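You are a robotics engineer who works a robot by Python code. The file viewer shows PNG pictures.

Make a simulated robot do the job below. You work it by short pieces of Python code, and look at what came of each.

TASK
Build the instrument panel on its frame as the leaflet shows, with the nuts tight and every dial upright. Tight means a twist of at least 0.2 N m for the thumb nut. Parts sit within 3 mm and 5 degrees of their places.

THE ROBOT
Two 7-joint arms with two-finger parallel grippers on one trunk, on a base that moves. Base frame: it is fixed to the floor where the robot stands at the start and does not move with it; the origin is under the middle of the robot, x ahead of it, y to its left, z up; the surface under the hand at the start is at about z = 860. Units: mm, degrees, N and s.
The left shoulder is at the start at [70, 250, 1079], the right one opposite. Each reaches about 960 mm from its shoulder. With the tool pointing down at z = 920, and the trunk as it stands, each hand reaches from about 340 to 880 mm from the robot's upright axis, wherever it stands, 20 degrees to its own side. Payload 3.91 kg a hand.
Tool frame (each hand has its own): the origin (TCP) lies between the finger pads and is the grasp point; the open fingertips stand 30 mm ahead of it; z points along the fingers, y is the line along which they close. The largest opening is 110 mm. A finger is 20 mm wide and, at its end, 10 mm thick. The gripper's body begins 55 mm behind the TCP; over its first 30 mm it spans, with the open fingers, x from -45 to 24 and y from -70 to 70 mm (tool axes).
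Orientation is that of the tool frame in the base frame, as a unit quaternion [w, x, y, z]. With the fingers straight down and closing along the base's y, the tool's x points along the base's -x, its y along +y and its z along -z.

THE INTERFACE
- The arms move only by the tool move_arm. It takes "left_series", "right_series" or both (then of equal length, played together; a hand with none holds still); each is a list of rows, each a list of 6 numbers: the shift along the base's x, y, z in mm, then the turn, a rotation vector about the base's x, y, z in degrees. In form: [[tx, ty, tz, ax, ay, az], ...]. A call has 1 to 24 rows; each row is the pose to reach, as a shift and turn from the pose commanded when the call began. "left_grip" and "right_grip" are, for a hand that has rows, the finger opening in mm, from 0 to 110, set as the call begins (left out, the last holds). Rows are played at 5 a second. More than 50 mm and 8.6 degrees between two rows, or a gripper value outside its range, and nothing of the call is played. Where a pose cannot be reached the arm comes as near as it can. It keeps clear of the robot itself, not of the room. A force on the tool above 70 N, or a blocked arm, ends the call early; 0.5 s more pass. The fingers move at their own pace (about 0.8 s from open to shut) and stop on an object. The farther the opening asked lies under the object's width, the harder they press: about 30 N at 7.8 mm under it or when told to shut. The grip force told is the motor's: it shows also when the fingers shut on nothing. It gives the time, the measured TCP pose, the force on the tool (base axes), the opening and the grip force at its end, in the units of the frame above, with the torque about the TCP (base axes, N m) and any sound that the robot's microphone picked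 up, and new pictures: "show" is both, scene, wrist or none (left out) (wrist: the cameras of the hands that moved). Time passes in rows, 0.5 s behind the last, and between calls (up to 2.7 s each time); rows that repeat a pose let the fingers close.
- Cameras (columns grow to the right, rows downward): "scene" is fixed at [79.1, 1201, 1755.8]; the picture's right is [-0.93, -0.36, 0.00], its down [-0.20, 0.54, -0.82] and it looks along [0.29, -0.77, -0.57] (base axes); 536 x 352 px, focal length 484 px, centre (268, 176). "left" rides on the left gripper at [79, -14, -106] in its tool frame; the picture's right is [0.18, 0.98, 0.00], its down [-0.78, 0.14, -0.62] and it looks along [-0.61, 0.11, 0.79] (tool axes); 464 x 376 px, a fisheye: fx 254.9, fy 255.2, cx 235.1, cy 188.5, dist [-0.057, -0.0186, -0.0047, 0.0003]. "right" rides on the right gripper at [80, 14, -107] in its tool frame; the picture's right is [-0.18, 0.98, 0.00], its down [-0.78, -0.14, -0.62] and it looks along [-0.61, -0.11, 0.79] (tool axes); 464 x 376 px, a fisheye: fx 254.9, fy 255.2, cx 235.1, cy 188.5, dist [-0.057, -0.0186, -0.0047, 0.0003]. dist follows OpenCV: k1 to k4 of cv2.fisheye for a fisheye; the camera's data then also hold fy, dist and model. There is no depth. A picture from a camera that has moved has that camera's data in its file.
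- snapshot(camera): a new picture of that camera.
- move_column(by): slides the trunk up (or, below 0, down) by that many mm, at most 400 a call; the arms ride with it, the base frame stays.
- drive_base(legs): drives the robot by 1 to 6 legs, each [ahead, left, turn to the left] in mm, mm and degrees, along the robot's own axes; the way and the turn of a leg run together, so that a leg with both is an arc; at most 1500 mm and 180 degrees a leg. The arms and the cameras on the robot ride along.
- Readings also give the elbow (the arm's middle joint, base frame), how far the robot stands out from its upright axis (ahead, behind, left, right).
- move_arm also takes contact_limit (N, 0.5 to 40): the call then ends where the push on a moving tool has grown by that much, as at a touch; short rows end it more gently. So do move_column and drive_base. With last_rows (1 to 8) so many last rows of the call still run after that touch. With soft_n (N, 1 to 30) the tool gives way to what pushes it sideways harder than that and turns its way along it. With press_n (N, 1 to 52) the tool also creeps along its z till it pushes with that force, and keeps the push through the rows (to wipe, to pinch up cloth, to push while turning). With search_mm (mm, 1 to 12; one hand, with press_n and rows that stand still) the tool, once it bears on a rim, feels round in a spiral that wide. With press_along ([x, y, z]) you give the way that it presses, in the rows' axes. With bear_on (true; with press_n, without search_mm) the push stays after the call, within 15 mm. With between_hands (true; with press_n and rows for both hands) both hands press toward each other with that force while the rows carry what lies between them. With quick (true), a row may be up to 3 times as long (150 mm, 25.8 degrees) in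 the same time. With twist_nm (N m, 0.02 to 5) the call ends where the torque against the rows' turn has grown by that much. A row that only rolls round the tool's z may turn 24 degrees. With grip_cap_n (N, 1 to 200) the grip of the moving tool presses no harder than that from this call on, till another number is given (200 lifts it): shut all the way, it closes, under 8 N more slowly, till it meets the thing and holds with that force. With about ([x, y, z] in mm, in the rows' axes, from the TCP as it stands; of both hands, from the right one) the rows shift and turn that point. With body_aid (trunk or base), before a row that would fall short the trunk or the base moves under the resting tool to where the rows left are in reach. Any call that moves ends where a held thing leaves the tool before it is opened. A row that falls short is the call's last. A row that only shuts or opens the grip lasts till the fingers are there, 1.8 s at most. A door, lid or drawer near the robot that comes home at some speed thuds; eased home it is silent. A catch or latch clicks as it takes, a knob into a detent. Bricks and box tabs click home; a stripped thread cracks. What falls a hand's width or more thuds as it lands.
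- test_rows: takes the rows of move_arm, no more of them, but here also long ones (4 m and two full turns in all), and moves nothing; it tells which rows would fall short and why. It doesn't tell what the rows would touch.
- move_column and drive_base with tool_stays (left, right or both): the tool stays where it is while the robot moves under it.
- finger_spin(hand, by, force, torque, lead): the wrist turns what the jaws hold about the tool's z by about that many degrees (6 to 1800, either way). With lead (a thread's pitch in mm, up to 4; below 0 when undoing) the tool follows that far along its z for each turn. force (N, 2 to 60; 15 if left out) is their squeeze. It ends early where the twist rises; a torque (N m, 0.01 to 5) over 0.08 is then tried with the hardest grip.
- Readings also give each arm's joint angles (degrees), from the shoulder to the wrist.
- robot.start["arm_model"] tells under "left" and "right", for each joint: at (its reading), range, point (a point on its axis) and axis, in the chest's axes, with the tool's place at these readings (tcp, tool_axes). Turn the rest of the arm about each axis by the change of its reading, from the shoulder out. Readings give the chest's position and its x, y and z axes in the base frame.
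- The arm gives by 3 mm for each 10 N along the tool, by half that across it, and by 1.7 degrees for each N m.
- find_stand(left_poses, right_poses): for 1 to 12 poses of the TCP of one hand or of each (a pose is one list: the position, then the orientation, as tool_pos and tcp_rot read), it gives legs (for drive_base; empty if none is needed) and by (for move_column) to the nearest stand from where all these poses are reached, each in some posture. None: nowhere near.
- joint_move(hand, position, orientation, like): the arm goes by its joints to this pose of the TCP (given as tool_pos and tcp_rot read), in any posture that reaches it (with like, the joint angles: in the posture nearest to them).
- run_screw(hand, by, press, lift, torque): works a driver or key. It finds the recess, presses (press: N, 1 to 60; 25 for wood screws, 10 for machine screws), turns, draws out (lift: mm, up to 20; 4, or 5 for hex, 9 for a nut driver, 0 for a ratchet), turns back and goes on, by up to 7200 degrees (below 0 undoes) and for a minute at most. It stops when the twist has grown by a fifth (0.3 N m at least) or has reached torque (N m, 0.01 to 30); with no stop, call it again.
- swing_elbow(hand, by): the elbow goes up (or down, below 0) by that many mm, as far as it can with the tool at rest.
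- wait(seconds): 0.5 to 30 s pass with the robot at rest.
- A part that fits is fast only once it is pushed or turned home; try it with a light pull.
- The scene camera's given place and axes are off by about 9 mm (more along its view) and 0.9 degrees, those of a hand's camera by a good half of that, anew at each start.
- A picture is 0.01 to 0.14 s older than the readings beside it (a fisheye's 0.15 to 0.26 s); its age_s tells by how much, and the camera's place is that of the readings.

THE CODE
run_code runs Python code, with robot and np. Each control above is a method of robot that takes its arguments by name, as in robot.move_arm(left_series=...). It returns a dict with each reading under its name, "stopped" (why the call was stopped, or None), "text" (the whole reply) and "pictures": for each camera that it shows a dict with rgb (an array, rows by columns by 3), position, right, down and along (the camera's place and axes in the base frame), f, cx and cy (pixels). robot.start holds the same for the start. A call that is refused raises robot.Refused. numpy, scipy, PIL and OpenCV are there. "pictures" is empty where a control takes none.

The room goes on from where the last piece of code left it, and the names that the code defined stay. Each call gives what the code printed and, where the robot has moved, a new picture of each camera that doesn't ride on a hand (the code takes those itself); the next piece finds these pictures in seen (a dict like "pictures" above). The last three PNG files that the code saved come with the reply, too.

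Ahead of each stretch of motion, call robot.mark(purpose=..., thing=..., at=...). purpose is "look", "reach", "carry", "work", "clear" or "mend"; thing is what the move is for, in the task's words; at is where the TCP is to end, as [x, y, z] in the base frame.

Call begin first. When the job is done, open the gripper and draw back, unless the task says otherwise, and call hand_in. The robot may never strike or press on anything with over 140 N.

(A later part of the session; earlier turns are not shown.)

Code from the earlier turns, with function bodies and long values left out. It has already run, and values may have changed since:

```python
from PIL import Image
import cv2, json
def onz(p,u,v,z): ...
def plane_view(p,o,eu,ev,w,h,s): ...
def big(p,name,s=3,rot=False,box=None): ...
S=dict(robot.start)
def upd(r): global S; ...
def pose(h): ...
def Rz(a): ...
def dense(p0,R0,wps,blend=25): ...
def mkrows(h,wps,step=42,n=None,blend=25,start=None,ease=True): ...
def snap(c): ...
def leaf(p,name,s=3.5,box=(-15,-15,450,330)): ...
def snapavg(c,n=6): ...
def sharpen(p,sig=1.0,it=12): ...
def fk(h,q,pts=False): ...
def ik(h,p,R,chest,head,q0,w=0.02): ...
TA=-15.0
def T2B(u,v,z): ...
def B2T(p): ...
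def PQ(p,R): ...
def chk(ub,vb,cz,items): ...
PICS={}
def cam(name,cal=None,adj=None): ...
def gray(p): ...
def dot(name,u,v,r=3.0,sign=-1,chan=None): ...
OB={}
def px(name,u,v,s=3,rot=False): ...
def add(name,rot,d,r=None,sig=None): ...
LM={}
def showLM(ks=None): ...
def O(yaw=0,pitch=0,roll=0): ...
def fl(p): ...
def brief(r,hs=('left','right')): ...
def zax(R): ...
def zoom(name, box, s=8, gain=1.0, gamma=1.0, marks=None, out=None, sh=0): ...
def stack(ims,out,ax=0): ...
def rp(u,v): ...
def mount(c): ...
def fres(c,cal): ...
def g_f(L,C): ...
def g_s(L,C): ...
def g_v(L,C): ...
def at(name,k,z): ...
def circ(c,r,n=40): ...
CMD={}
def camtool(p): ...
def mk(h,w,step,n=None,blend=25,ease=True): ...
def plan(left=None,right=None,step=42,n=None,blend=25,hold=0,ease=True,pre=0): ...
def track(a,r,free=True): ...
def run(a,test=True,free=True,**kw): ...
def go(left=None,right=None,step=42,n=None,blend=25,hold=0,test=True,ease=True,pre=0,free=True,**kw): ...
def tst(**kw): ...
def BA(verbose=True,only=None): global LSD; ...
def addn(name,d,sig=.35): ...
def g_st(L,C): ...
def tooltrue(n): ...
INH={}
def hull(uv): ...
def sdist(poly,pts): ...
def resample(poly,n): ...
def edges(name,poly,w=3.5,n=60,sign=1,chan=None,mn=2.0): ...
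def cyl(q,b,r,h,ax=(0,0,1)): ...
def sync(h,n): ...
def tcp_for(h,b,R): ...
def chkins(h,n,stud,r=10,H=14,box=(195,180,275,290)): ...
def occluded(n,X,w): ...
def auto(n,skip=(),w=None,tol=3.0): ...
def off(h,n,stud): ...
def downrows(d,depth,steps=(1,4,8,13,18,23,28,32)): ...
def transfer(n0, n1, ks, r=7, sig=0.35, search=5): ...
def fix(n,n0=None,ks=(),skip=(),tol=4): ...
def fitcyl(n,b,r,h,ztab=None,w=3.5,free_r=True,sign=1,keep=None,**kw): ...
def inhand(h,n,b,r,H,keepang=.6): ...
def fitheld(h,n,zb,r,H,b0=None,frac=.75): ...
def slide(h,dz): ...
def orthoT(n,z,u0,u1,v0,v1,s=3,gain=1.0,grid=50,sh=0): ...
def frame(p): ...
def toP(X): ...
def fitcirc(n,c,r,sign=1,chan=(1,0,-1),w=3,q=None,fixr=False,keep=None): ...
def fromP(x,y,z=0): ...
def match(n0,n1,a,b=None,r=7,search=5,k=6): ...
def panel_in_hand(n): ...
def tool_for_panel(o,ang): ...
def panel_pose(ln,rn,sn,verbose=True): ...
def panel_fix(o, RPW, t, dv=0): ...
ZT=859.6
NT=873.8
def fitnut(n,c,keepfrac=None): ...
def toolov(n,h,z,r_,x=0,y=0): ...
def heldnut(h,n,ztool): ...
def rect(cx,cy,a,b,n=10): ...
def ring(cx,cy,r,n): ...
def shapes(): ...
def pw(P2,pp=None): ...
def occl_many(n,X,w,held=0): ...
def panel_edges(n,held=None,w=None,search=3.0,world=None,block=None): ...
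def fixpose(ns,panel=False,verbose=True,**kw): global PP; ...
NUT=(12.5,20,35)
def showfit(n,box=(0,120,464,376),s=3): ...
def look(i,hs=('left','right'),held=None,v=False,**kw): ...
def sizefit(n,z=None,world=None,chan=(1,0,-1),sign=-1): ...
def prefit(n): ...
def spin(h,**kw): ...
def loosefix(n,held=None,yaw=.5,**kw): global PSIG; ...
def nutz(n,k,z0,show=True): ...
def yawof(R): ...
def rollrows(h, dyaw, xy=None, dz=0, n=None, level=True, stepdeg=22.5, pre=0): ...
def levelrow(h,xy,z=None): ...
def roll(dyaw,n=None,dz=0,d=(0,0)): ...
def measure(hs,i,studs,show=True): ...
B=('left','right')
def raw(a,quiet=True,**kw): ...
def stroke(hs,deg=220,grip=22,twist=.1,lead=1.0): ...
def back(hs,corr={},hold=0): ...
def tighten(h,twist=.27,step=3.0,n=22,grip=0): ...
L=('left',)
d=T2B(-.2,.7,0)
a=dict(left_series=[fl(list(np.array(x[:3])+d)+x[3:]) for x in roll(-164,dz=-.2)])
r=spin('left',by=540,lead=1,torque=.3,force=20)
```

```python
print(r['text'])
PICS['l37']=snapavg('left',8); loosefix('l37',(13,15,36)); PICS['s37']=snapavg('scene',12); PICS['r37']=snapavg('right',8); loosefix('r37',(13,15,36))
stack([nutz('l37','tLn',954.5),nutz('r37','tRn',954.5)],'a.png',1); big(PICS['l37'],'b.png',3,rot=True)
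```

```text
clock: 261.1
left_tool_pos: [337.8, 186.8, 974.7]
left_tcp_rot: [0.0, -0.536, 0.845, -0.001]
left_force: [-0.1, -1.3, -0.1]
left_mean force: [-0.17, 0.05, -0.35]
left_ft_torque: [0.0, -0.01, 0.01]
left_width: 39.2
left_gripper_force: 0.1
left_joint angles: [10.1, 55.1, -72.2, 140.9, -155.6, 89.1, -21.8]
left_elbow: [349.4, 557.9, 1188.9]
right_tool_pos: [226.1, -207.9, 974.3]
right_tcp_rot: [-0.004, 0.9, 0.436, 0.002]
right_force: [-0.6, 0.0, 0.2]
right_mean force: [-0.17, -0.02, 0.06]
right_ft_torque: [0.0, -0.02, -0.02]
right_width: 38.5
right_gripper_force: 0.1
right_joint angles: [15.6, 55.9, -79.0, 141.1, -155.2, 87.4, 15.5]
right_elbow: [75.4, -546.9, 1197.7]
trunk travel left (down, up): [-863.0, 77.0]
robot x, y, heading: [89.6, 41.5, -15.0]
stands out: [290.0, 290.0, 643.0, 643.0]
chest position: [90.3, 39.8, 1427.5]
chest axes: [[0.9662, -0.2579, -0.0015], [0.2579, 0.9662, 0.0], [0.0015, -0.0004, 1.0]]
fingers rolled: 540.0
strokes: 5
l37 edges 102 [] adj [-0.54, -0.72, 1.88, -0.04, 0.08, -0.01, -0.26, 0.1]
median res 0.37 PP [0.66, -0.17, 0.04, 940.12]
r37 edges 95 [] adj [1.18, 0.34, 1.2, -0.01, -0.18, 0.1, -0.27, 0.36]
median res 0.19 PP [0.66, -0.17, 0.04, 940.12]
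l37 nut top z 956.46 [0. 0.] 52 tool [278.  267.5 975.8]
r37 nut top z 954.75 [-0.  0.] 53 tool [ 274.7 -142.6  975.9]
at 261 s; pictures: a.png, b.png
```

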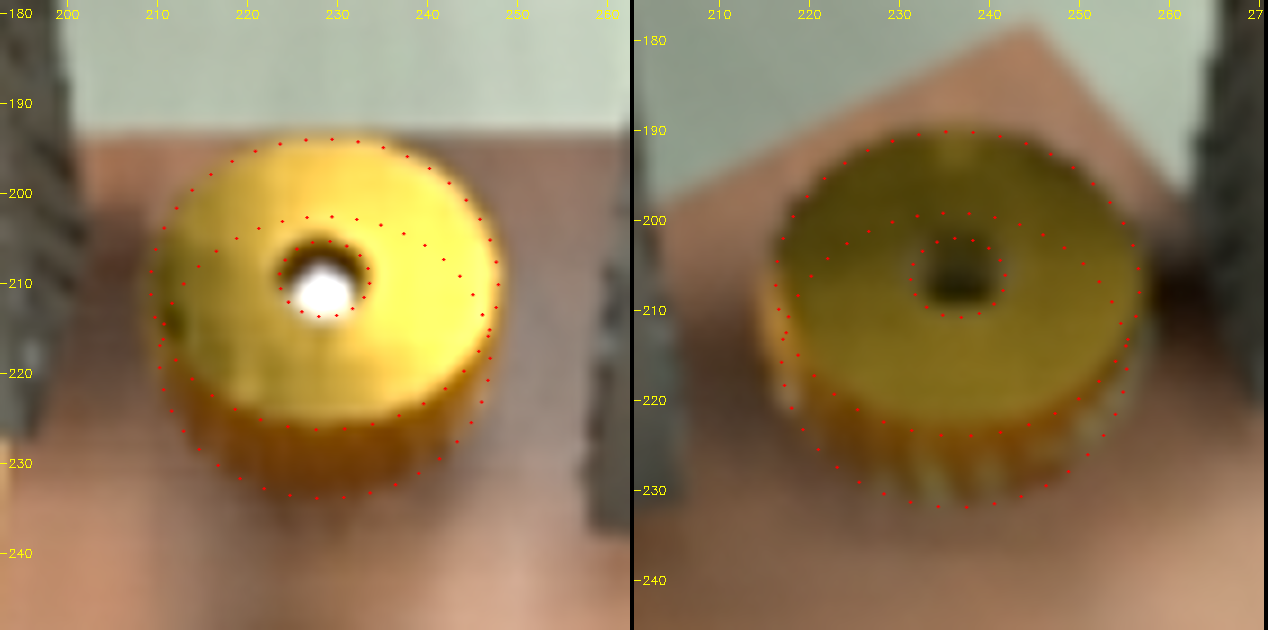

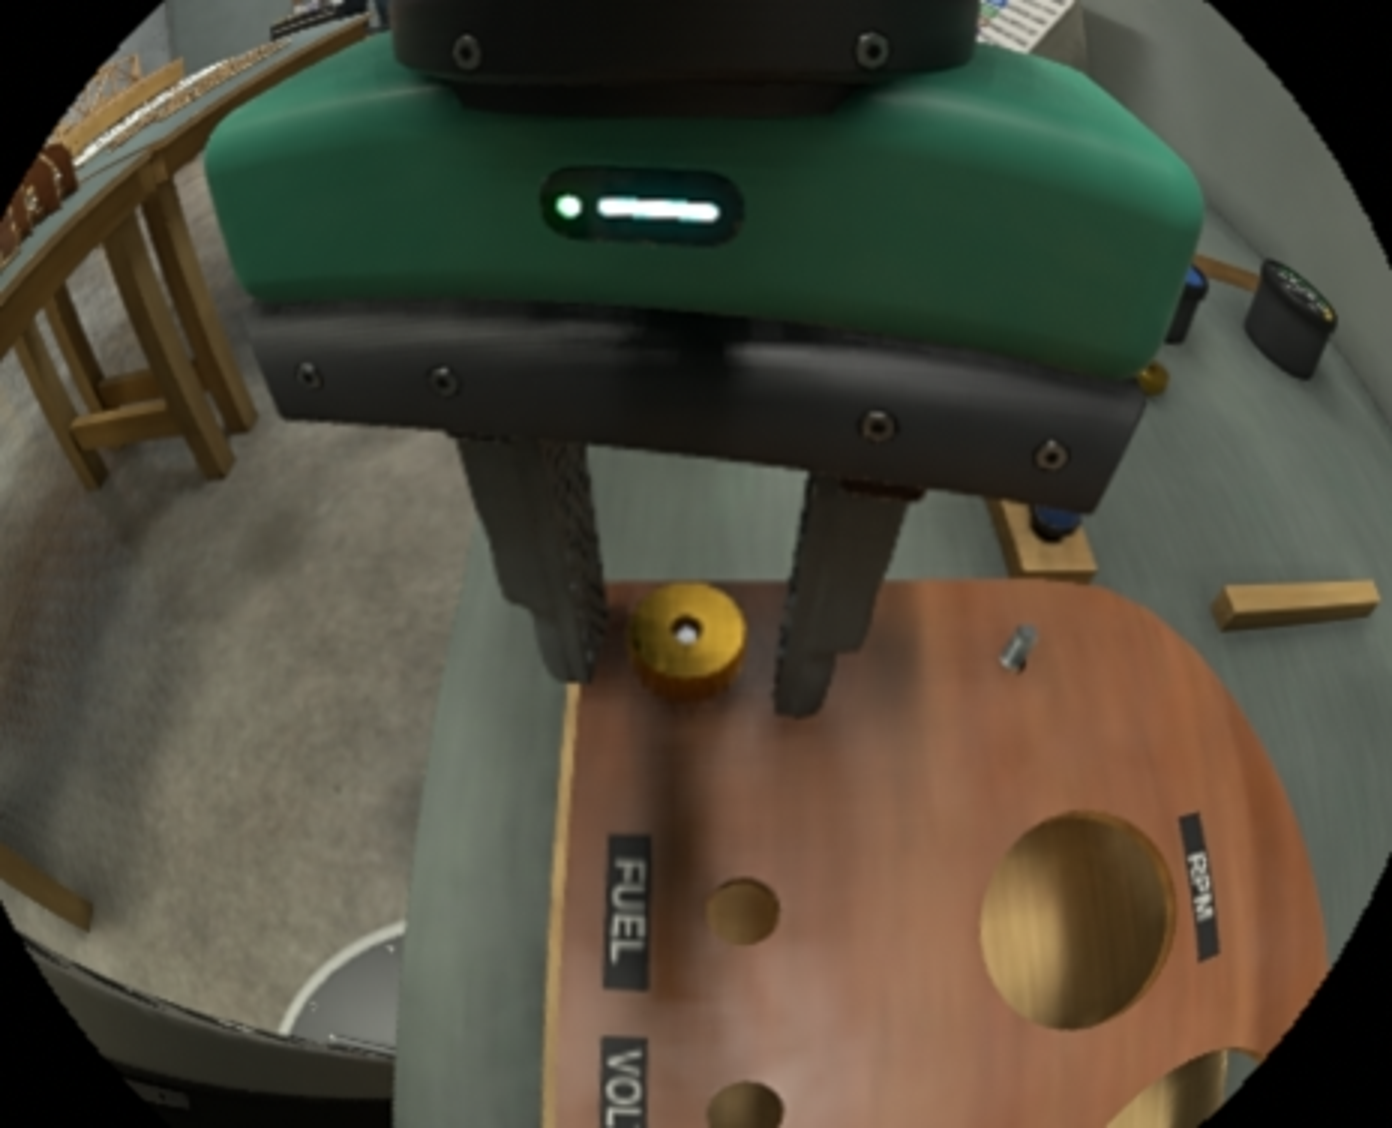

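```python
CMD['left']=pose('left')
d=T2B(0,.8,0)
rows=[[0.]*6]*1+[fl([d[0],d[1],-7*i/360,0,0,-7*i]) for i in range(1,22)]
r=raw(dict(left_series=rows),quiet=False,twist_nm=.3,left_grip=0)
```

```text
t 263.1 stopped: stopped in row 5 (left hand): the torque grew by the amount asked; the commanded pose is now the measured one
  left T [276.9 269.2 974.8] z [-0.0, -0.003, -1.0] yaw 60.6 F [-1.4  1.2  0.2] Tq [-0.02, -0.01, -0.14] w 24.5 g 29.5 J [14, 56, -77, 141, -155, 88, -39]
  !! ['stopped in row 5 (left hand): the torque grew by the amount asked; the commanded pose is now the measured one']
at 263 s; pictures: scene
```

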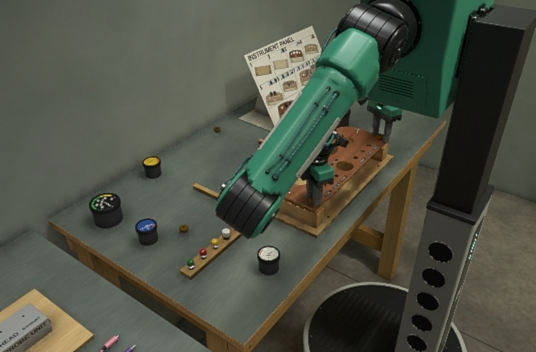

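```python
for n,pts in dict(l3=[(50,562),(450,675),(900,748),(1300,770)],r13=[(300,522),(700,556),(1100,592)],l11=[(200,478),(400,458)]).items():
    print(n,[B2T(onz(cam(n),*px(n,u,v,3,True),ZT))[:2] for u,v in pts])
showLM(['n2','n1t'])
for h in B: CMD[h]=pose(h)
RL=O(30); RR=O(0)
gL=np.r_[LM['n2'][:2],895]; gR=np.r_[LM['n1t'][:2],895]+T2B(-1.5,0,0)
pl,Rl=CMD['left']; pr,Rr=CMD['right']
wl=[(pl+T2B(8,0,18),O(yawof(Rl))),(T2B(350,310,1020),O(55)),(gL+[0,0,150+55],RL)]
wr=[(pr+T2B(8,0,18),O(yawof(Rr))),(T2B(380,-130,1030),O(-85)),(T2B(640,-10,1085),O(-20)),(gR+[0,0,150+55],RR)]
tst(left=wl,right=wr)
q,e,a_=ik('right',gR,RR,T2B(80,60,1279),TA,np.array([70,0,-95,30,-100,75,-150.])); print(q,e)
t,A,pts=fk('right',q,True); print([B2T(T2B(80,60,1279)+Rz(TA).apply(p)) for p in pts[3:6]])
```

```text
l3 [array([910.6, 563.3]), array([905.7, 283.4]), array([904.8, 125.1]), array([903.2, -69.6])]
r13 [array([902. , 294.3]), array([904.1, 104.7]), array([905.4, -49.8])]
l11 [array([911.9, 302.3]), array([907.4, 192.4])]
n2 [552.2 494.5 874.7] [0.7 0.5 0.7]
n1t [845.9  15.9 871.5] [0.9 0.9 1.1]
20 every row is in reach
[  74.5   -1.1  -91.2   30.6  -97.1   76.4 -147.3] 0.0004339771266300048
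[array([ 531.6, -161.6, 1174.1]), array([ 638.6, -116.3, 1144. ]), array([ 844.4,   15.9, 1085. ])]
at 263 s; pictures: scene
```

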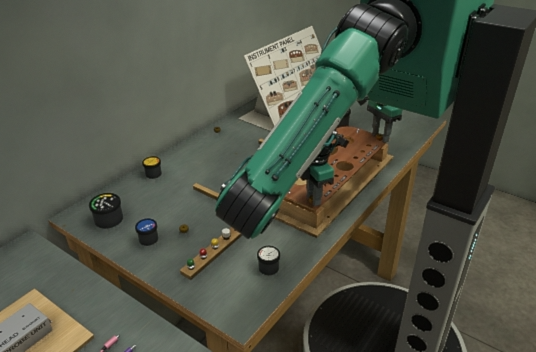

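```python
n='l6'; q=cam(n); t,R=tooltrue('r6')
im=plane_view(q,t+T2B(100,0,280),T2B(-1,0,0),[0,0,-1],240,330,3); im=np.ascontiguousarray(np.clip(im*2.,0,255).astype(np.uint8))
for x in(0,45,60): cv2.line(im,((100-x)*3,0),((100-x)*3,990),(255,0,0),1)
Image.fromarray(im).save('a.png')
```

```text
at 263 s; pictures: a.png
```

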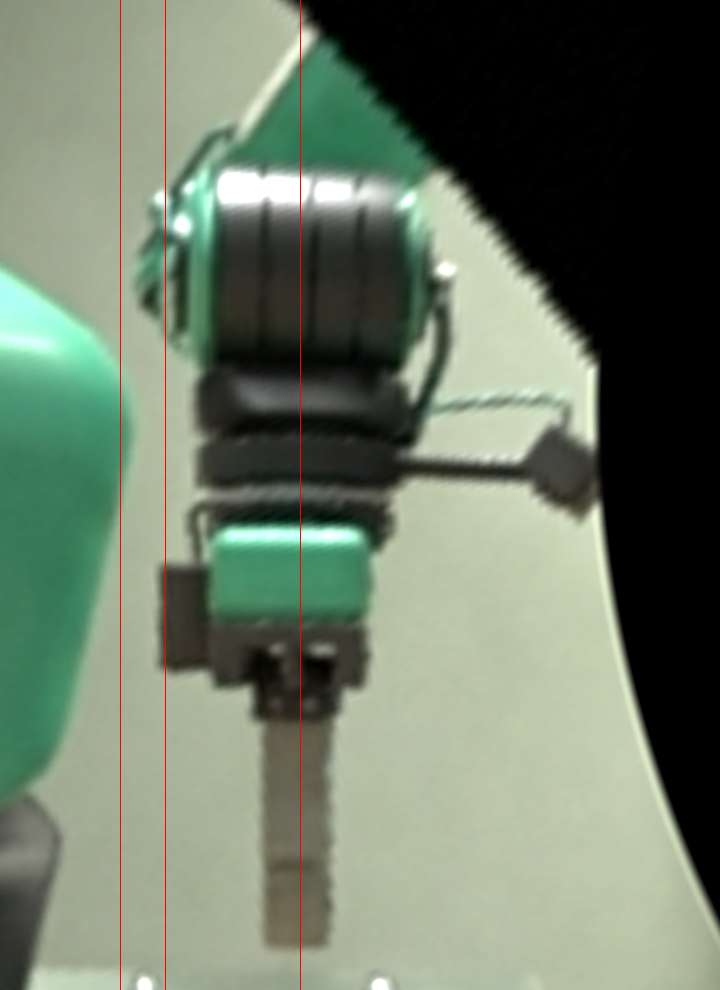

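```python
robot.mark(purpose='clear',thing='thumb nuts',at=fl(pl+[0,0,30]))
r=raw(dict(left_series=[[0.]*6]),left_grip=44)
robot.mark(purpose='reach',thing='thumb nuts',at=fl(gR))
r=go(left=wl,right=wr,blend=40,right_grip=44)
c0={h:CMD[h] for h in B}; z0=S['chest position'][2]
r=upd(robot.move_column(by=-150)); brief(r); print(S['chest position'],B2T(S['right_elbow']))
for h in B: CMD[h]=(.5*(c0[h][0]-[0,0,150])+.5*pose(h)[0],c0[h][1])
PICS['l38']=snapavg('left'); PICS['r38']=snapavg('right')
big(PICS['l38'],'b.png',3,rot=True); big(PICS['r38'],'c.png',3,rot=True)
```

```text
t 269.0 stopped: None
  left T [ 553.3  496.  1100.4] z [0.005, -0.002, -1.0] yaw 30.4 F [-0.2  0.8  0.4] Tq [-0.02, 0.03, -0.06] w 44.4 g 0.1 J [42, 74, -56, 113, -106, 82, -114]
  right T [ 843.6   16.  1100.6] z [-0.0, 0.002, -1.0] yaw 0.1 F [ 0.2 -0.1  0.6] Tq [0.05, 0.03, 0.01] w 44.6 g 0.1 J [75, 3, -78, 41, -108, 85, -143]
    left meas-cmd [1.1 1.5 0.4] [-0.12, -0.3, 0.4]
    right meas-cmd [-0.8  0.   0.6] [0.11, 0.01, 0.07]
t 271.4 stopped: None
  left T [552.3 494.8 950.6] z [0.006, -0.004, -1.0] yaw 30.4 F [0.5 0.  0.6] Tq [0.01, -0.02, -0.04] w 44.4 g 0.0 J [44, 74, -58, 112, -106, 82, -114]
  right T [843.5  17.4 951.1] z [0.001, 0.004, -1.0] yaw -0.1 F [ 0.8 -0.2  0.4] Tq [0.01, 0.0, 0.01] w 44.6 g 0.0 J [74, 3, -77, 41, -109, 86, -144]
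[94.1, 40.0, 1277.6] [ 531.4 -192.8 1175.7]
at 271 s; pictures: scene, b.png, c.png
```

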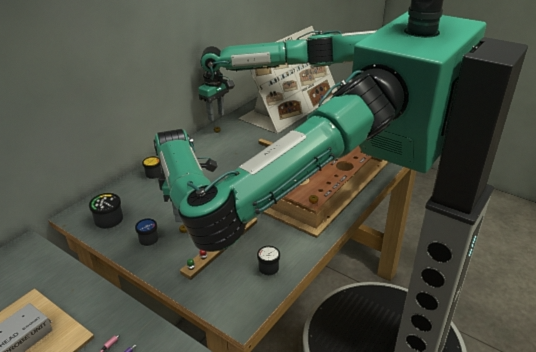

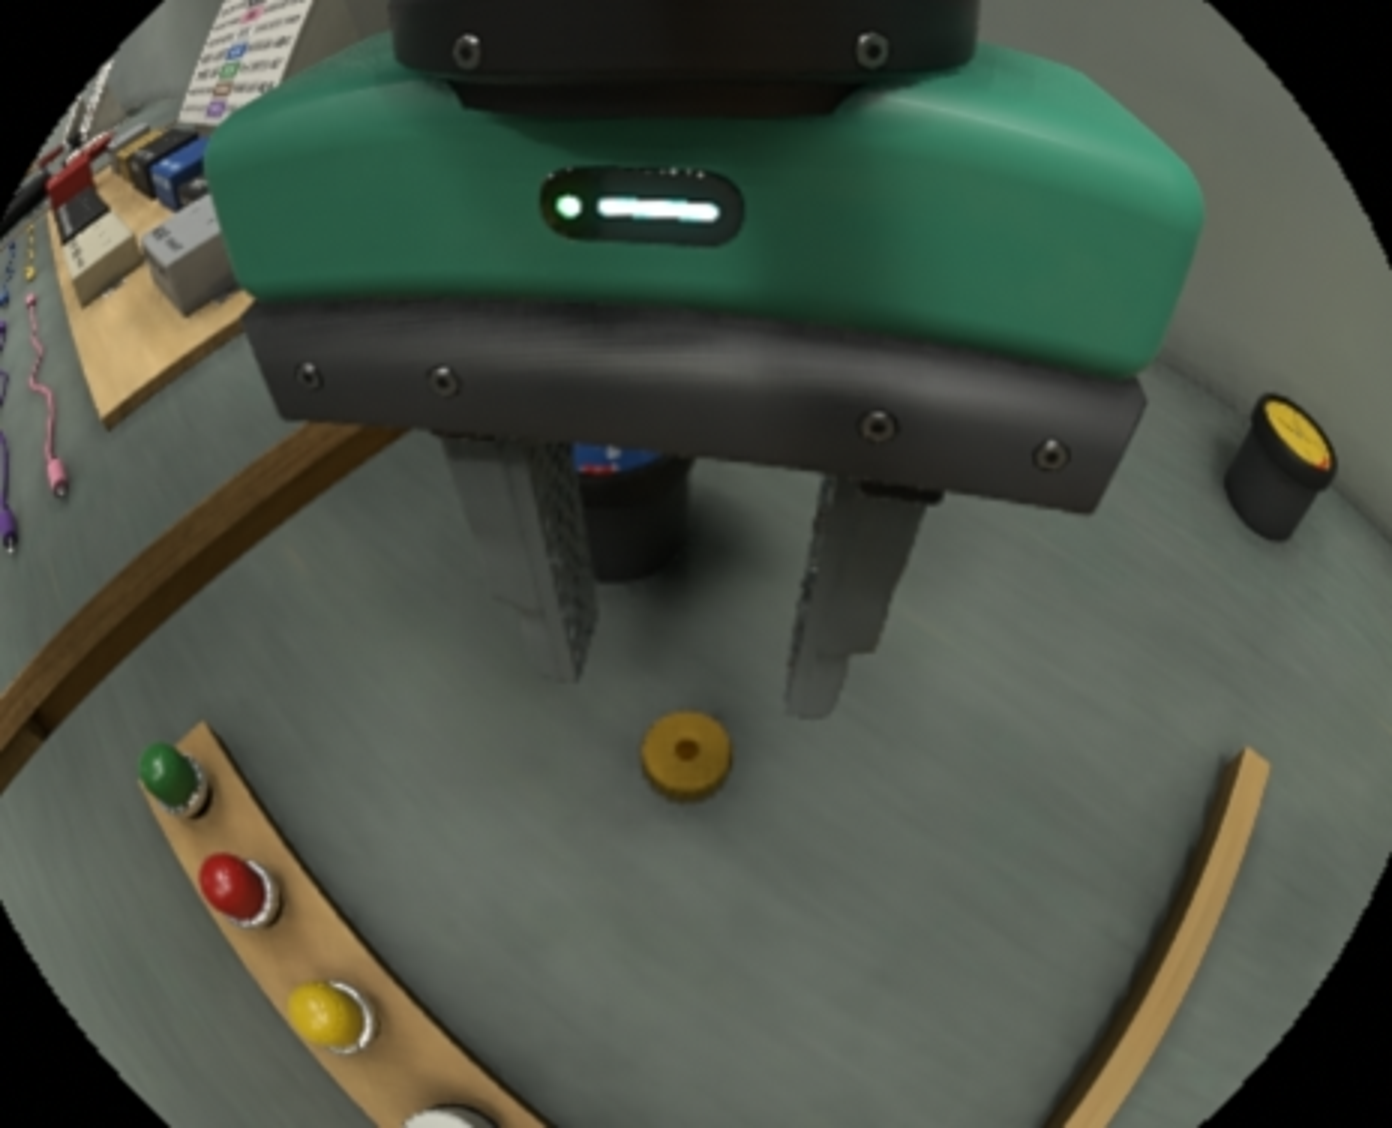

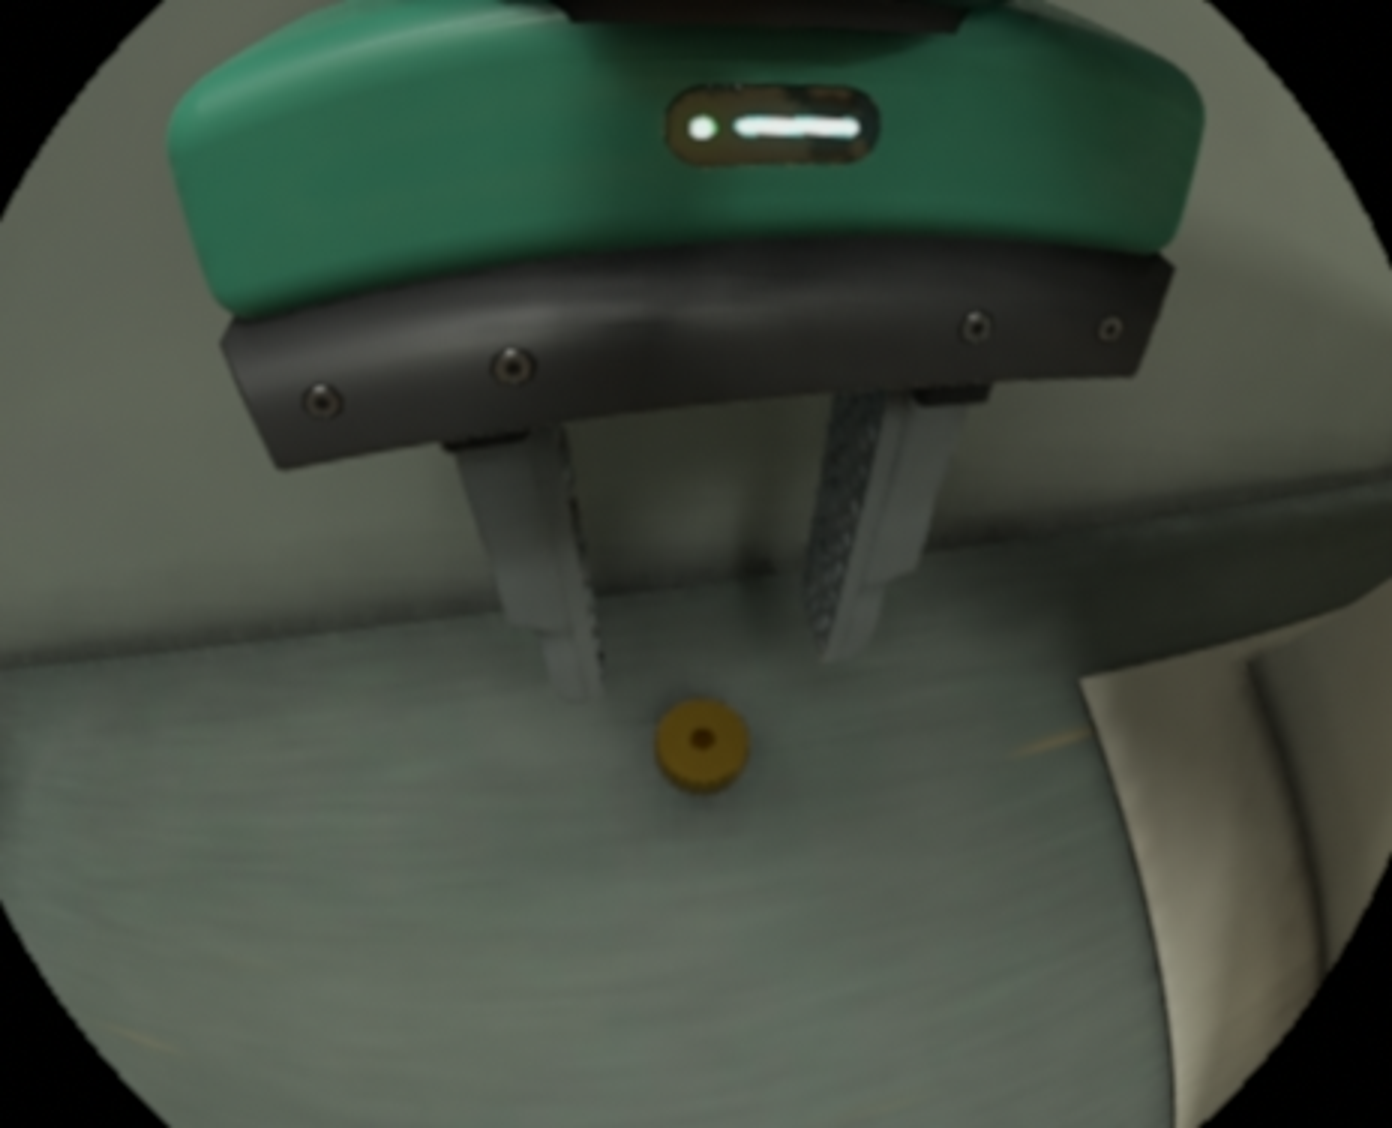

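```python
a={}
G={}
for h,n,(u,v) in(('left','l38',(686,749)),('right','r38',(702,738))):
    c=onz(cam(n),*dot(n,*px(n,u,v,3,True),5),NT); c1=fitnut(n,c); t,R=tooltrue(n); print(B2T(c),B2T(t))
    c=(c+c1)/2; CMD[h]=(np.r_[t[:2],(t[2]+CMD[h][0][2])/2],R); G[h]=np.r_[c[:2],895]
G['right']+=RR.apply([0,.5,0])
r=go(left=[(G['left'],RL)],right=[(G['right'],RR)],step=22,hold=1)
zz={h:[pose(h)[0][2]] for h in B}
for h in B: PICS[h[0]+'39']=snapavg(h,4); zz[h].append(tooltrue(h[0]+'39')[0][2]); heldnut(h,h[0]+'39',895-NT)
stack([zoom('l39',(185,170,275,260),8,1.4,.8,[toolov(0,'left',21.2,12.3),toolov(0,'left',21.2,3)]),zoom('r39',(190,170,280,260),8,1.6,.8,[toolov(0,'right',21.2,12.3),toolov(0,'right',21.2,3)])],'a.png',1)
```

```text
l38 nut [551.8 494.2 873.8] r 12.21 e 0.08
[552.1 494.2 873.8] [552.5 494.8 950.1]
r38 nut [841.7  17.2 873.8] r 12.32 e 0.09
[842.3  17.  873.8] [843.3  16.5 951.2]
t 273.5 stopped: None
  left T [551.6 495.  894.8] z [-0.004, 0.0, -1.0] yaw 29.8 F [-0.4 -0.  -1.3] Tq [-0.02, -0.01, 0.05] w 44.4 g 0.0 J [40, 71, -60, 109, -110, 78, -114]
  right T [842.9  18.2 895.6] z [0.003, -0.006, -1.0] yaw -0.1 F [0.  0.2 0.3] Tq [0.04, -0.03, 0.04] w 44.6 g 0.1 J [71, 0, -78, 34, -110, 81, -146]
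    left meas-cmd [-0.4  0.8 -0.2] [0.02, 0.26, -0.18]
    right meas-cmd [0.9 0.6 0.6] [-0.33, -0.16, -0.06]
left nut top in tool [-1.34, 0.35, 21.2] 37
right nut top in tool [0.02, -0.15, 21.2] 36
at 274 s; pictures: scene, a.png
```

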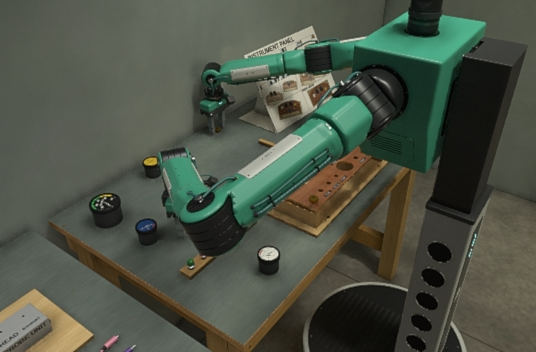

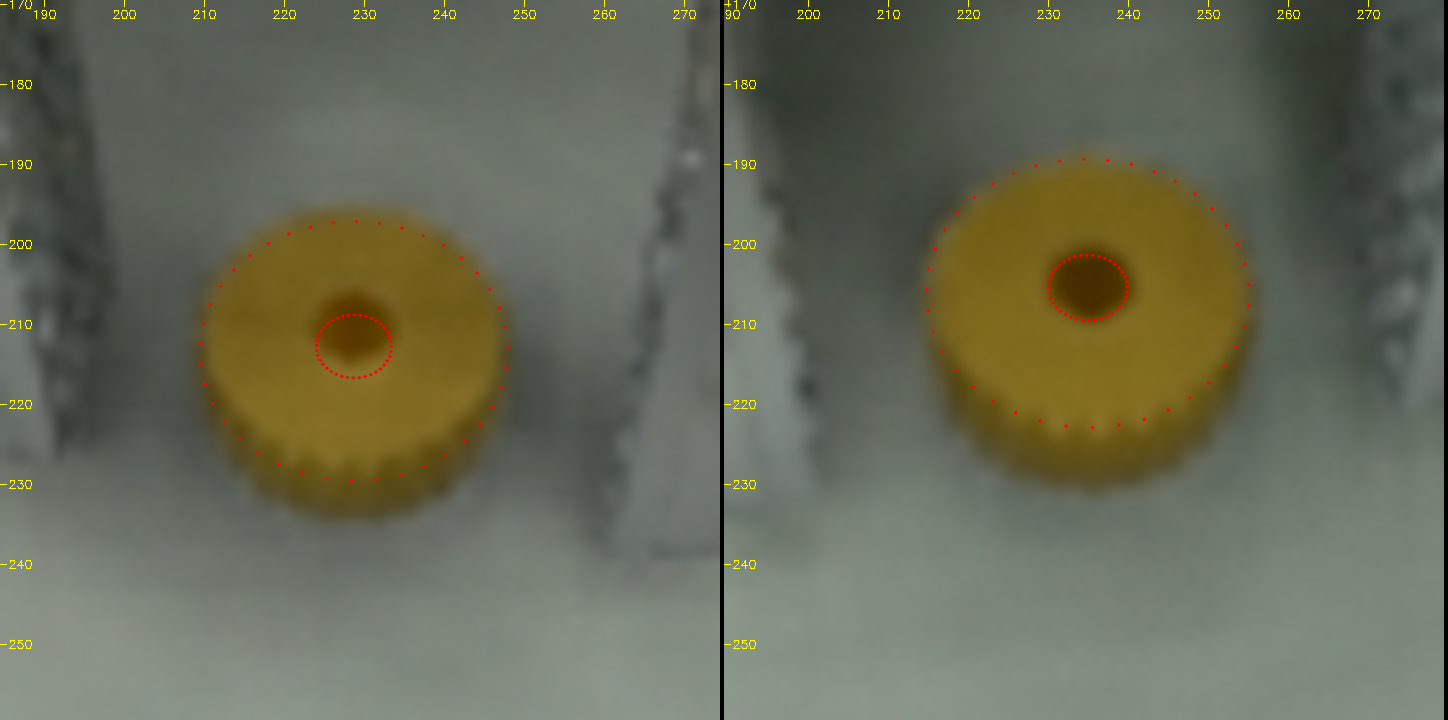

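```python
r=raw(dict(left_series=[[0.]*6],right_series=[[0.]*6]),quiet=False,left_grip=10,right_grip=10)
for h in B:
    n=h[0]+'40'; PICS[n]=snapavg(h,4); zz[h]+=[pose(h)[0][2],tooltrue(n)[0][2]]; print(zz[h])
    c=heldnut(h,n,np.mean(zz[h])-NT); INH[h]=(c+[0,0,14.3],np.array([0,0,-1.]))
RL=O(140); RR=O(45)
eL=tcp_for('left',LM['tLf']+[0,0,4],RL); eR=tcp_for('right',LM['tRf']+[0,0,4],RR)
robot.mark(purpose='carry',thing='thumb nuts',at=fl(eL-[0,0,10]))
c0={h:CMD[h] for h in B}
r=upd(robot.move_column(by=150)); brief(r); print(S['chest position'])
for h in B: CMD[h]=(.5*(c0[h][0]+[0,0,150])+.5*pose(h)[0],c0[h][1])
r=go(left=[(T2B(450,375,1025),O(85)),(eL+T2B(8,8,8),O(135)),(eL,RL)],right=[(T2B(640,-10,1035),O(10)),(eR+T2B(30,8,10),RR),(eR,RR)],blend=30,hold=2)
for h in B: PICS[h[0]+'41']=snapavg(h,4); auto(h[0]+'41',tol=4,skip=['n3','n4t','n2']); loosefix(h[0]+'41',NUT,yaw=.2); print(B2T(off(h,h[0]+'41','t'+h[0].upper()+'f')))
big(PICS['l41'],'b.png',2,rot=True); big(PICS['r41'],'c.png',2,rot=True)
```

```text
t 274.1 stopped: None
  left T [551.8 495.4 894.5] z [-0.006, -0.0, -1.0] yaw 29.8 F [-0.1 -0.8 -0.1] Tq [0.0, -0.01, 0.01] w 24.8 g 29.8 J [40, 71, -60, 109, -110, 78, -115]
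  right T [842.6  17.8 895.4] z [0.001, -0.006, -1.0] yaw 0.1 F [-0.4  0.5  0.3] Tq [0.03, 0.02, -0.01] w 24.9 g 29.7 J [71, 0, -78, 34, -110, 81, -146]
[np.float64(894.8), np.float64(895.1946248576277), np.float64(894.5), np.float64(894.870898723208)]
left nut top in tool [-0.28, 0.04, 21.04] 37
[np.float64(895.6), np.float64(895.3682206645793), np.float64(895.4), np.float64(895.1583304671659)]
right nut top in tool [-0.35, -0.55, 21.58] 36
t 276.7 stopped: None
  left T [ 552.3  494.2 1044.4] z [-0.006, -0.0, -1.0] yaw 29.8 F [-0.1 -0.7 -0.4] Tq [-0.0, 0.04, -0.02] w 24.8 g 29.5 J [40, 72, -60, 109, -110, 78, -114]
  right T [ 843.5   17.7 1043.5] z [0.001, -0.006, -1.0] yaw 0.2 F [ 0.   0.6 -0.4] Tq [0.01, 0.0, 0.0] w 24.9 g 30.0 J [71, 0, -78, 35, -110, 81, -146]
[94.8, 41.0, 1427.4]
t 281.4 stopped: None
  left T [358.9 267.  992.5] z [-0.0, -0.002, -1.0] yaw 139.7 F [-0.6 -0.5 -1.6] Tq [0.01, -0.03, -0.04] w 24.8 g 30.1 J [15, 52, -61, 136, -144, 93, 30]
  right T [ 353.1 -143.   991.8] z [0.003, 0.002, -1.0] yaw 45.0 F [-0.7  0.4 -0.2] Tq [0.03, -0.0, 0.01] w 24.9 g 30.2 J [49, 55, -100, 137, -139, 80, -136]
    left meas-cmd [ 1.1 -0.9  1.3] [-0.11, 0.02, -0.28]
    right meas-cmd [-0.3 -1.   0.1] [0.11, -0.2, 0.02]
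l41 ['bLf']
l41 edges 201 ['bLf'] adj [0.24, -1.06, 1.76, 0.2, 0.08, -0.11, -0.25, -0.35]
median res 0.40 PP [0.66, -0.17, 0.04, 940.12]
[ 1.8 -0.4  7.1]
r41 []
r41 edges 212 [] adj [0.6, 0.96, 0.96, -0.03, -0.01, 0.05, -0.2, 0.02]
median res 0.26 PP [0.66, -0.17, 0.04, 940.12]
[-0.4 -1.4  5.8]
at 281 s; pictures: scene, b.png, c.png
```

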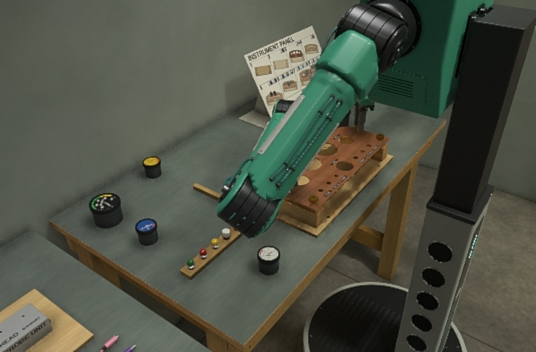

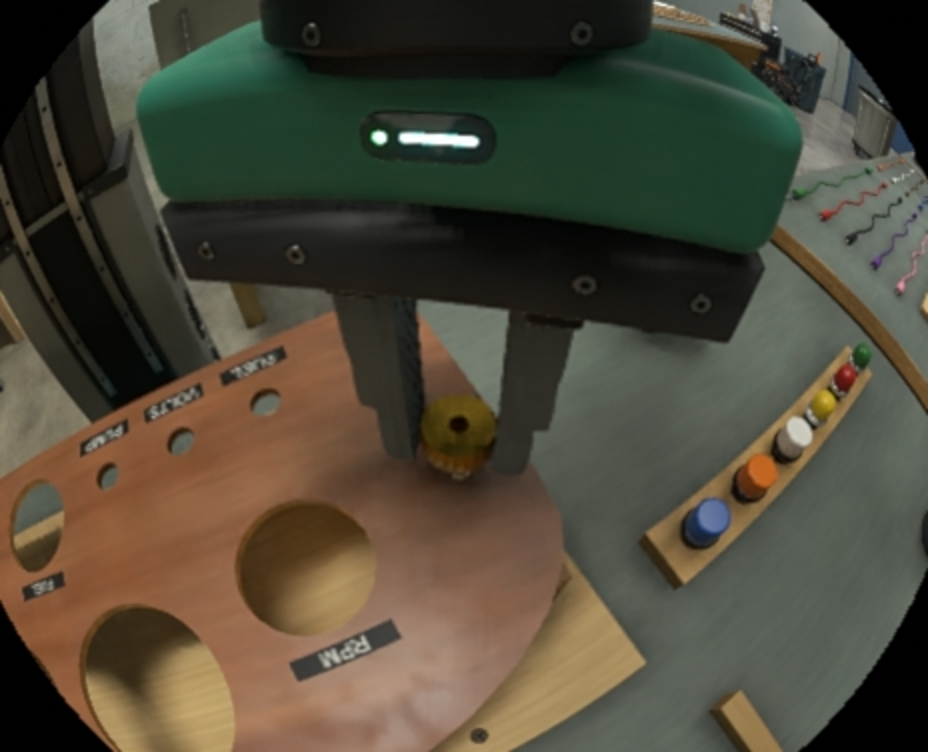

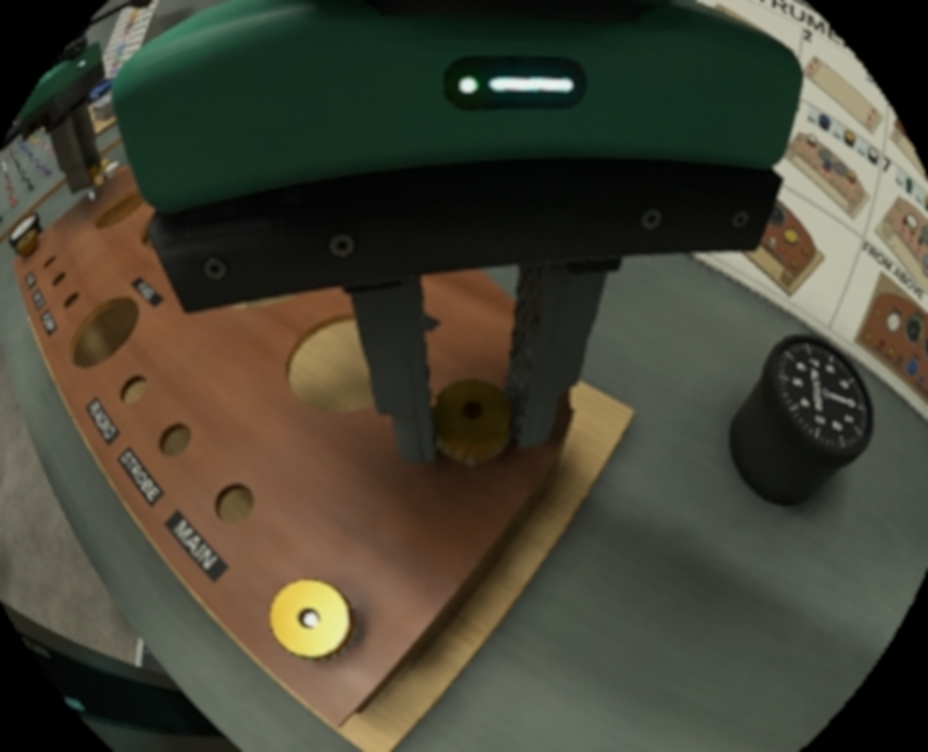

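```python
OB[('r41','tRn')]=(*dot('r41',*px('r41',311,620,2,True),3.5,sign=1,chan=(0,0,1)),.4); OB[('r41','cTR')]=(*px('r41',634,411,2,True),.5); OB[('l41','cTL')]=(*px('l41',647,662,2,True),.5)
fixpose(['l41','r41'],panel=True,held=NUT)
dL=off('left','l41','tLf'); dR=off('right','r41','tRf'); print(B2T(dL),B2T(dR))
sync('left','l41'); sync('right','r41')
zs=(-4,-2,0,1.5,3,4.5,6)
a=dict(left_series=[fl([-dL[0],-dL[1],-dL[2]-z,0,0,0]) for z in zs],right_series=[fl([-dR[0],-dR[1],-dR[2]-z,0,0,0]) for z in zs])
r=raw(a,quiet=False,contact_limit=9)
for h in B: PICS[h[0]+'42']=snapavg(h,4); auto(h[0]+'42',tol=4,skip=['n3','n4t','n2']); fixpose(h[0]+'42',held=NUT,verbose=False); print(B2T(off(h,h[0]+'42','t'+h[0].upper()+'f')))
```

```text
l41 edges 201 ['bLf', 'cTL'] adj [-0.5, -1.44, 0.94, 0.04, 0.04, -0.03, -0.24, -0.34]
r41 edges 210 ['tRn', 'cTR'] adj [-0.02, 0.4, 0.12, -0.01, 0.01, 0.03, -0.2, 0.03]
median res 0.32 PP [0.27, -0.98, 0.02, 939.49]
[ 1.2 -1.1  6.3] [-0.8 -2.1  4.9]
t 282.8 stopped: stopped in row 4 (left hand): the force on the tool changed by as much as was asked; the commanded pose now lies on the row's line, as far along as the tool got
  left T [357.5 268.6 989.3] z [-0.0, -0.002, -1.0] yaw 139.7 F [-0.1  0.8 -0.8] Tq [-0.01, -0.0, 0.01] w 24.8 g 29.8 J [15, 52, -61, 136, -144, 93, 30]
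  right T [ 353.9 -141.3  987.7] z [0.003, -0.001, -1.0] yaw 45.0 F [ 0.5 -0.4 -1.2] Tq [-0.07, -0.02, 0.01] w 24.9 g 30.1 J [49, 54, -100, 136, -139, 80, -136]
  !! ["stopped in row 4 (left hand): the force on the tool changed by as much as was asked; the commanded pose now lies on the row's line, as far along as the tool got"]
l42 []
[ 0.3 -0.   3.3]
r42 []
[0.3 0.  0.5]
at 283 s; pictures: scene
```

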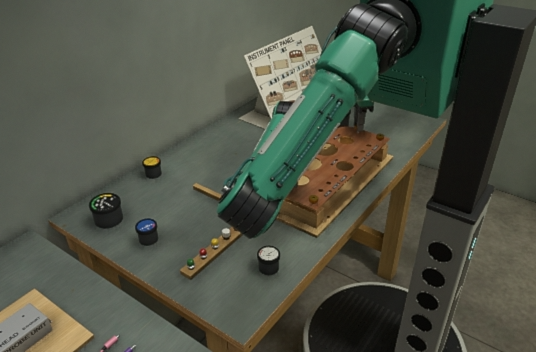

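```python
robot.mark(purpose='work',thing='thumb nuts',at=fl(np.r_[LM['tLf'][:2],975]))
a={h+'_series':[[0.]*6]*5+roll(-220)+roll(-220)[-1:] for h in B}
r=upd(robot.move_arm(**a,press_n=5,twist_nm=.15)); brief(r)
for h in B: CMD[h]=pose(h); PICS[h[0]+'43']=snapavg(h,4); loosefix(h[0]+'43',NUT); print(B2T(off(h,h[0]+'43','t'+h[0].upper()+'f')))
stack([zoom('l43',(190,170,280,260),8,1.6,.8),zoom('r43',(190,170,280,260),8,1.8,.8)],'a.png',1)
```

```text
t 286.6 stopped: None
  left T [357.6 269.4 981.5] z [0.0, 0.0, -1.0] yaw -80.3 F [ 1.9 -0.1  3.7] Tq [0.0, -0.01, 0.02] w 24.7 g 29.7 J [54, 54, -106, 135, -138, 76, -170]
  right T [ 352.5 -140.7  980.9] z [-0.006, -0.001, -1.0] yaw -175.2 F [-1.3 -1.7  4.2] Tq [-0.02, 0.08, 0.02] w 24.9 g 30.2 J [5, 47, -52, 135, -148, 97, 60]
l43 edges 40 [] adj [1.3, -1.68, 0.68, -0.01, 0.01, 1.59, -0.17, -0.45]
median res 0.22 PP [0.27, -0.98, 0.02, 939.49]
[-0.1 -0.4 -6.6]
r43 edges 68 [] adj [-2.01, 3.34, -1.96, 0.03, -0.05, -0.52, 0.17, 0.06]
median res 1.21 PP [0.27, -0.98, 0.02, 939.49]
[-2.5  2.9 -8.9]
at 287 s; pictures: scene, a.png
```

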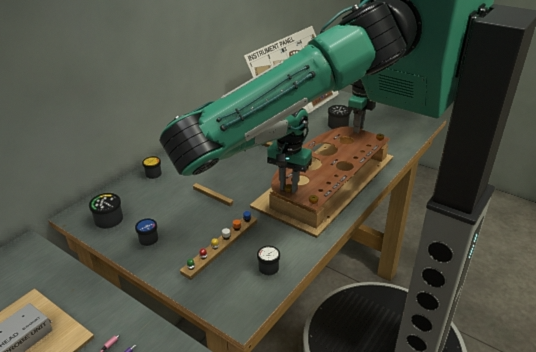

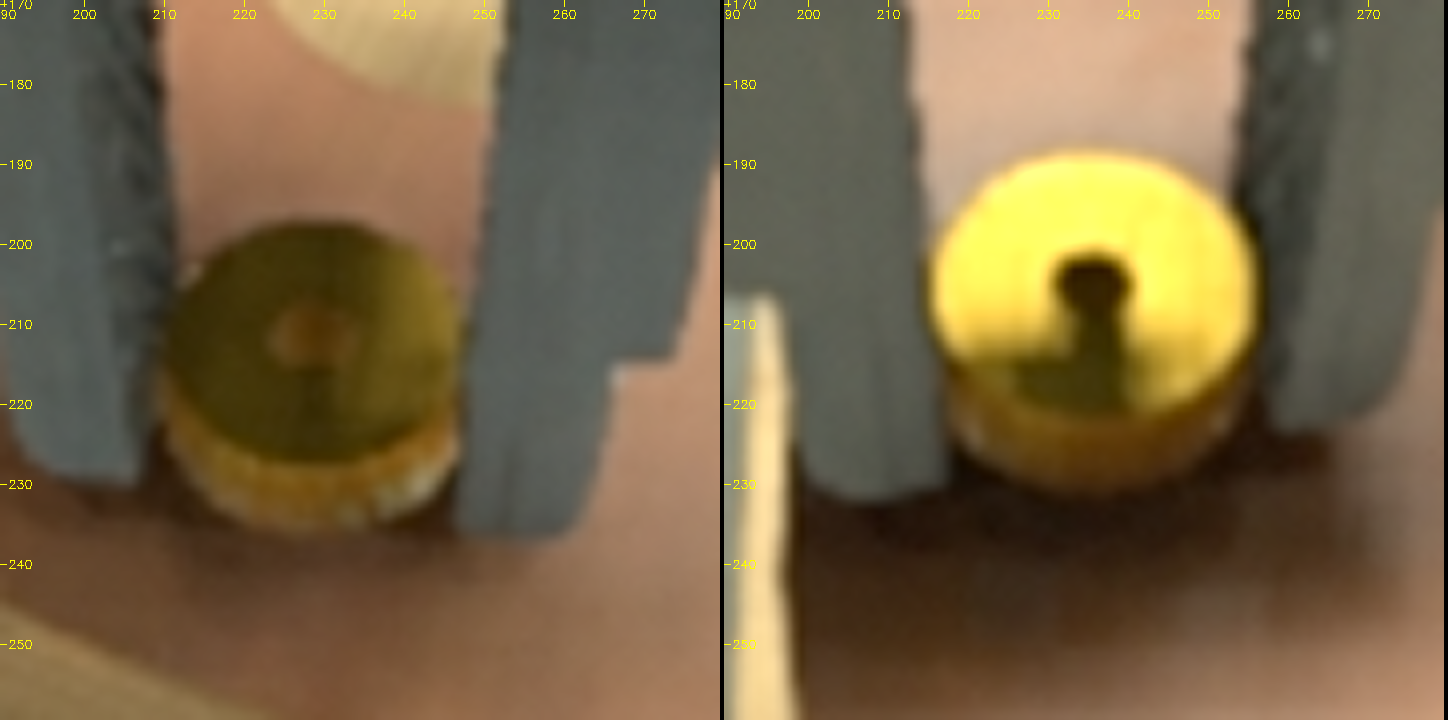

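```python
YAW=dict(left=150,right=45); ST=dict(left='tLf',right='tRf'); NZ=dict(left=959,right=959)
for h in B: CMD[h]=(pose(h)[0],O(yawof(pose(h)[1])))
r=back(B,corr={h:np.r_[(LM[ST[h]]-CMD[h][0])[:2]*.6,-.5] for h in B},hold=2); brief(r)
ims=[]
for h in B:
    n=h[0]+'44'; PICS[n]=snapavg(h,4); auto(n,tol=4,skip=['n3','n4t','n2']); loosefix(n,(13,15,36),yaw=.2,verbose=False); ims.append(nutz(n,ST[h],959)); print(B2T(LM[ST[h]]))
stack(ims,'a.png',1)
```

```text
t 290.6 stopped: None
  left T [356.5 267.3 978.8] z [0.001, -0.006, -1.0] yaw 150.3 F [ 0.3 -0.5  0.3] Tq [0.02, 0.06, 0.01] w 34.7 g 0.1 J [10, 50, -57, 135, -146, 93, 38]
  right T [ 355.  -142.3  978.2] z [-0.0, 0.004, -1.0] yaw 45.5 F [-0.1  0.5  1.1] Tq [-0.02, 0.0, 0.03] w 34.9 g 0.1 J [47, 54, -100, 135, -140, 78, -138]
l44 []
l44 nut top z 958.44 [-0.  0.] 52 tool [357.9 267.4 979.1]
[357.6 268.1 951.9]
r44 []
r44 nut top z 958.60 [ 0.  -0.8] 52 tool [ 354.8 -142.2  979.2]
[ 354.1 -142.1  951.8]
at 291 s; pictures: scene, a.png
```

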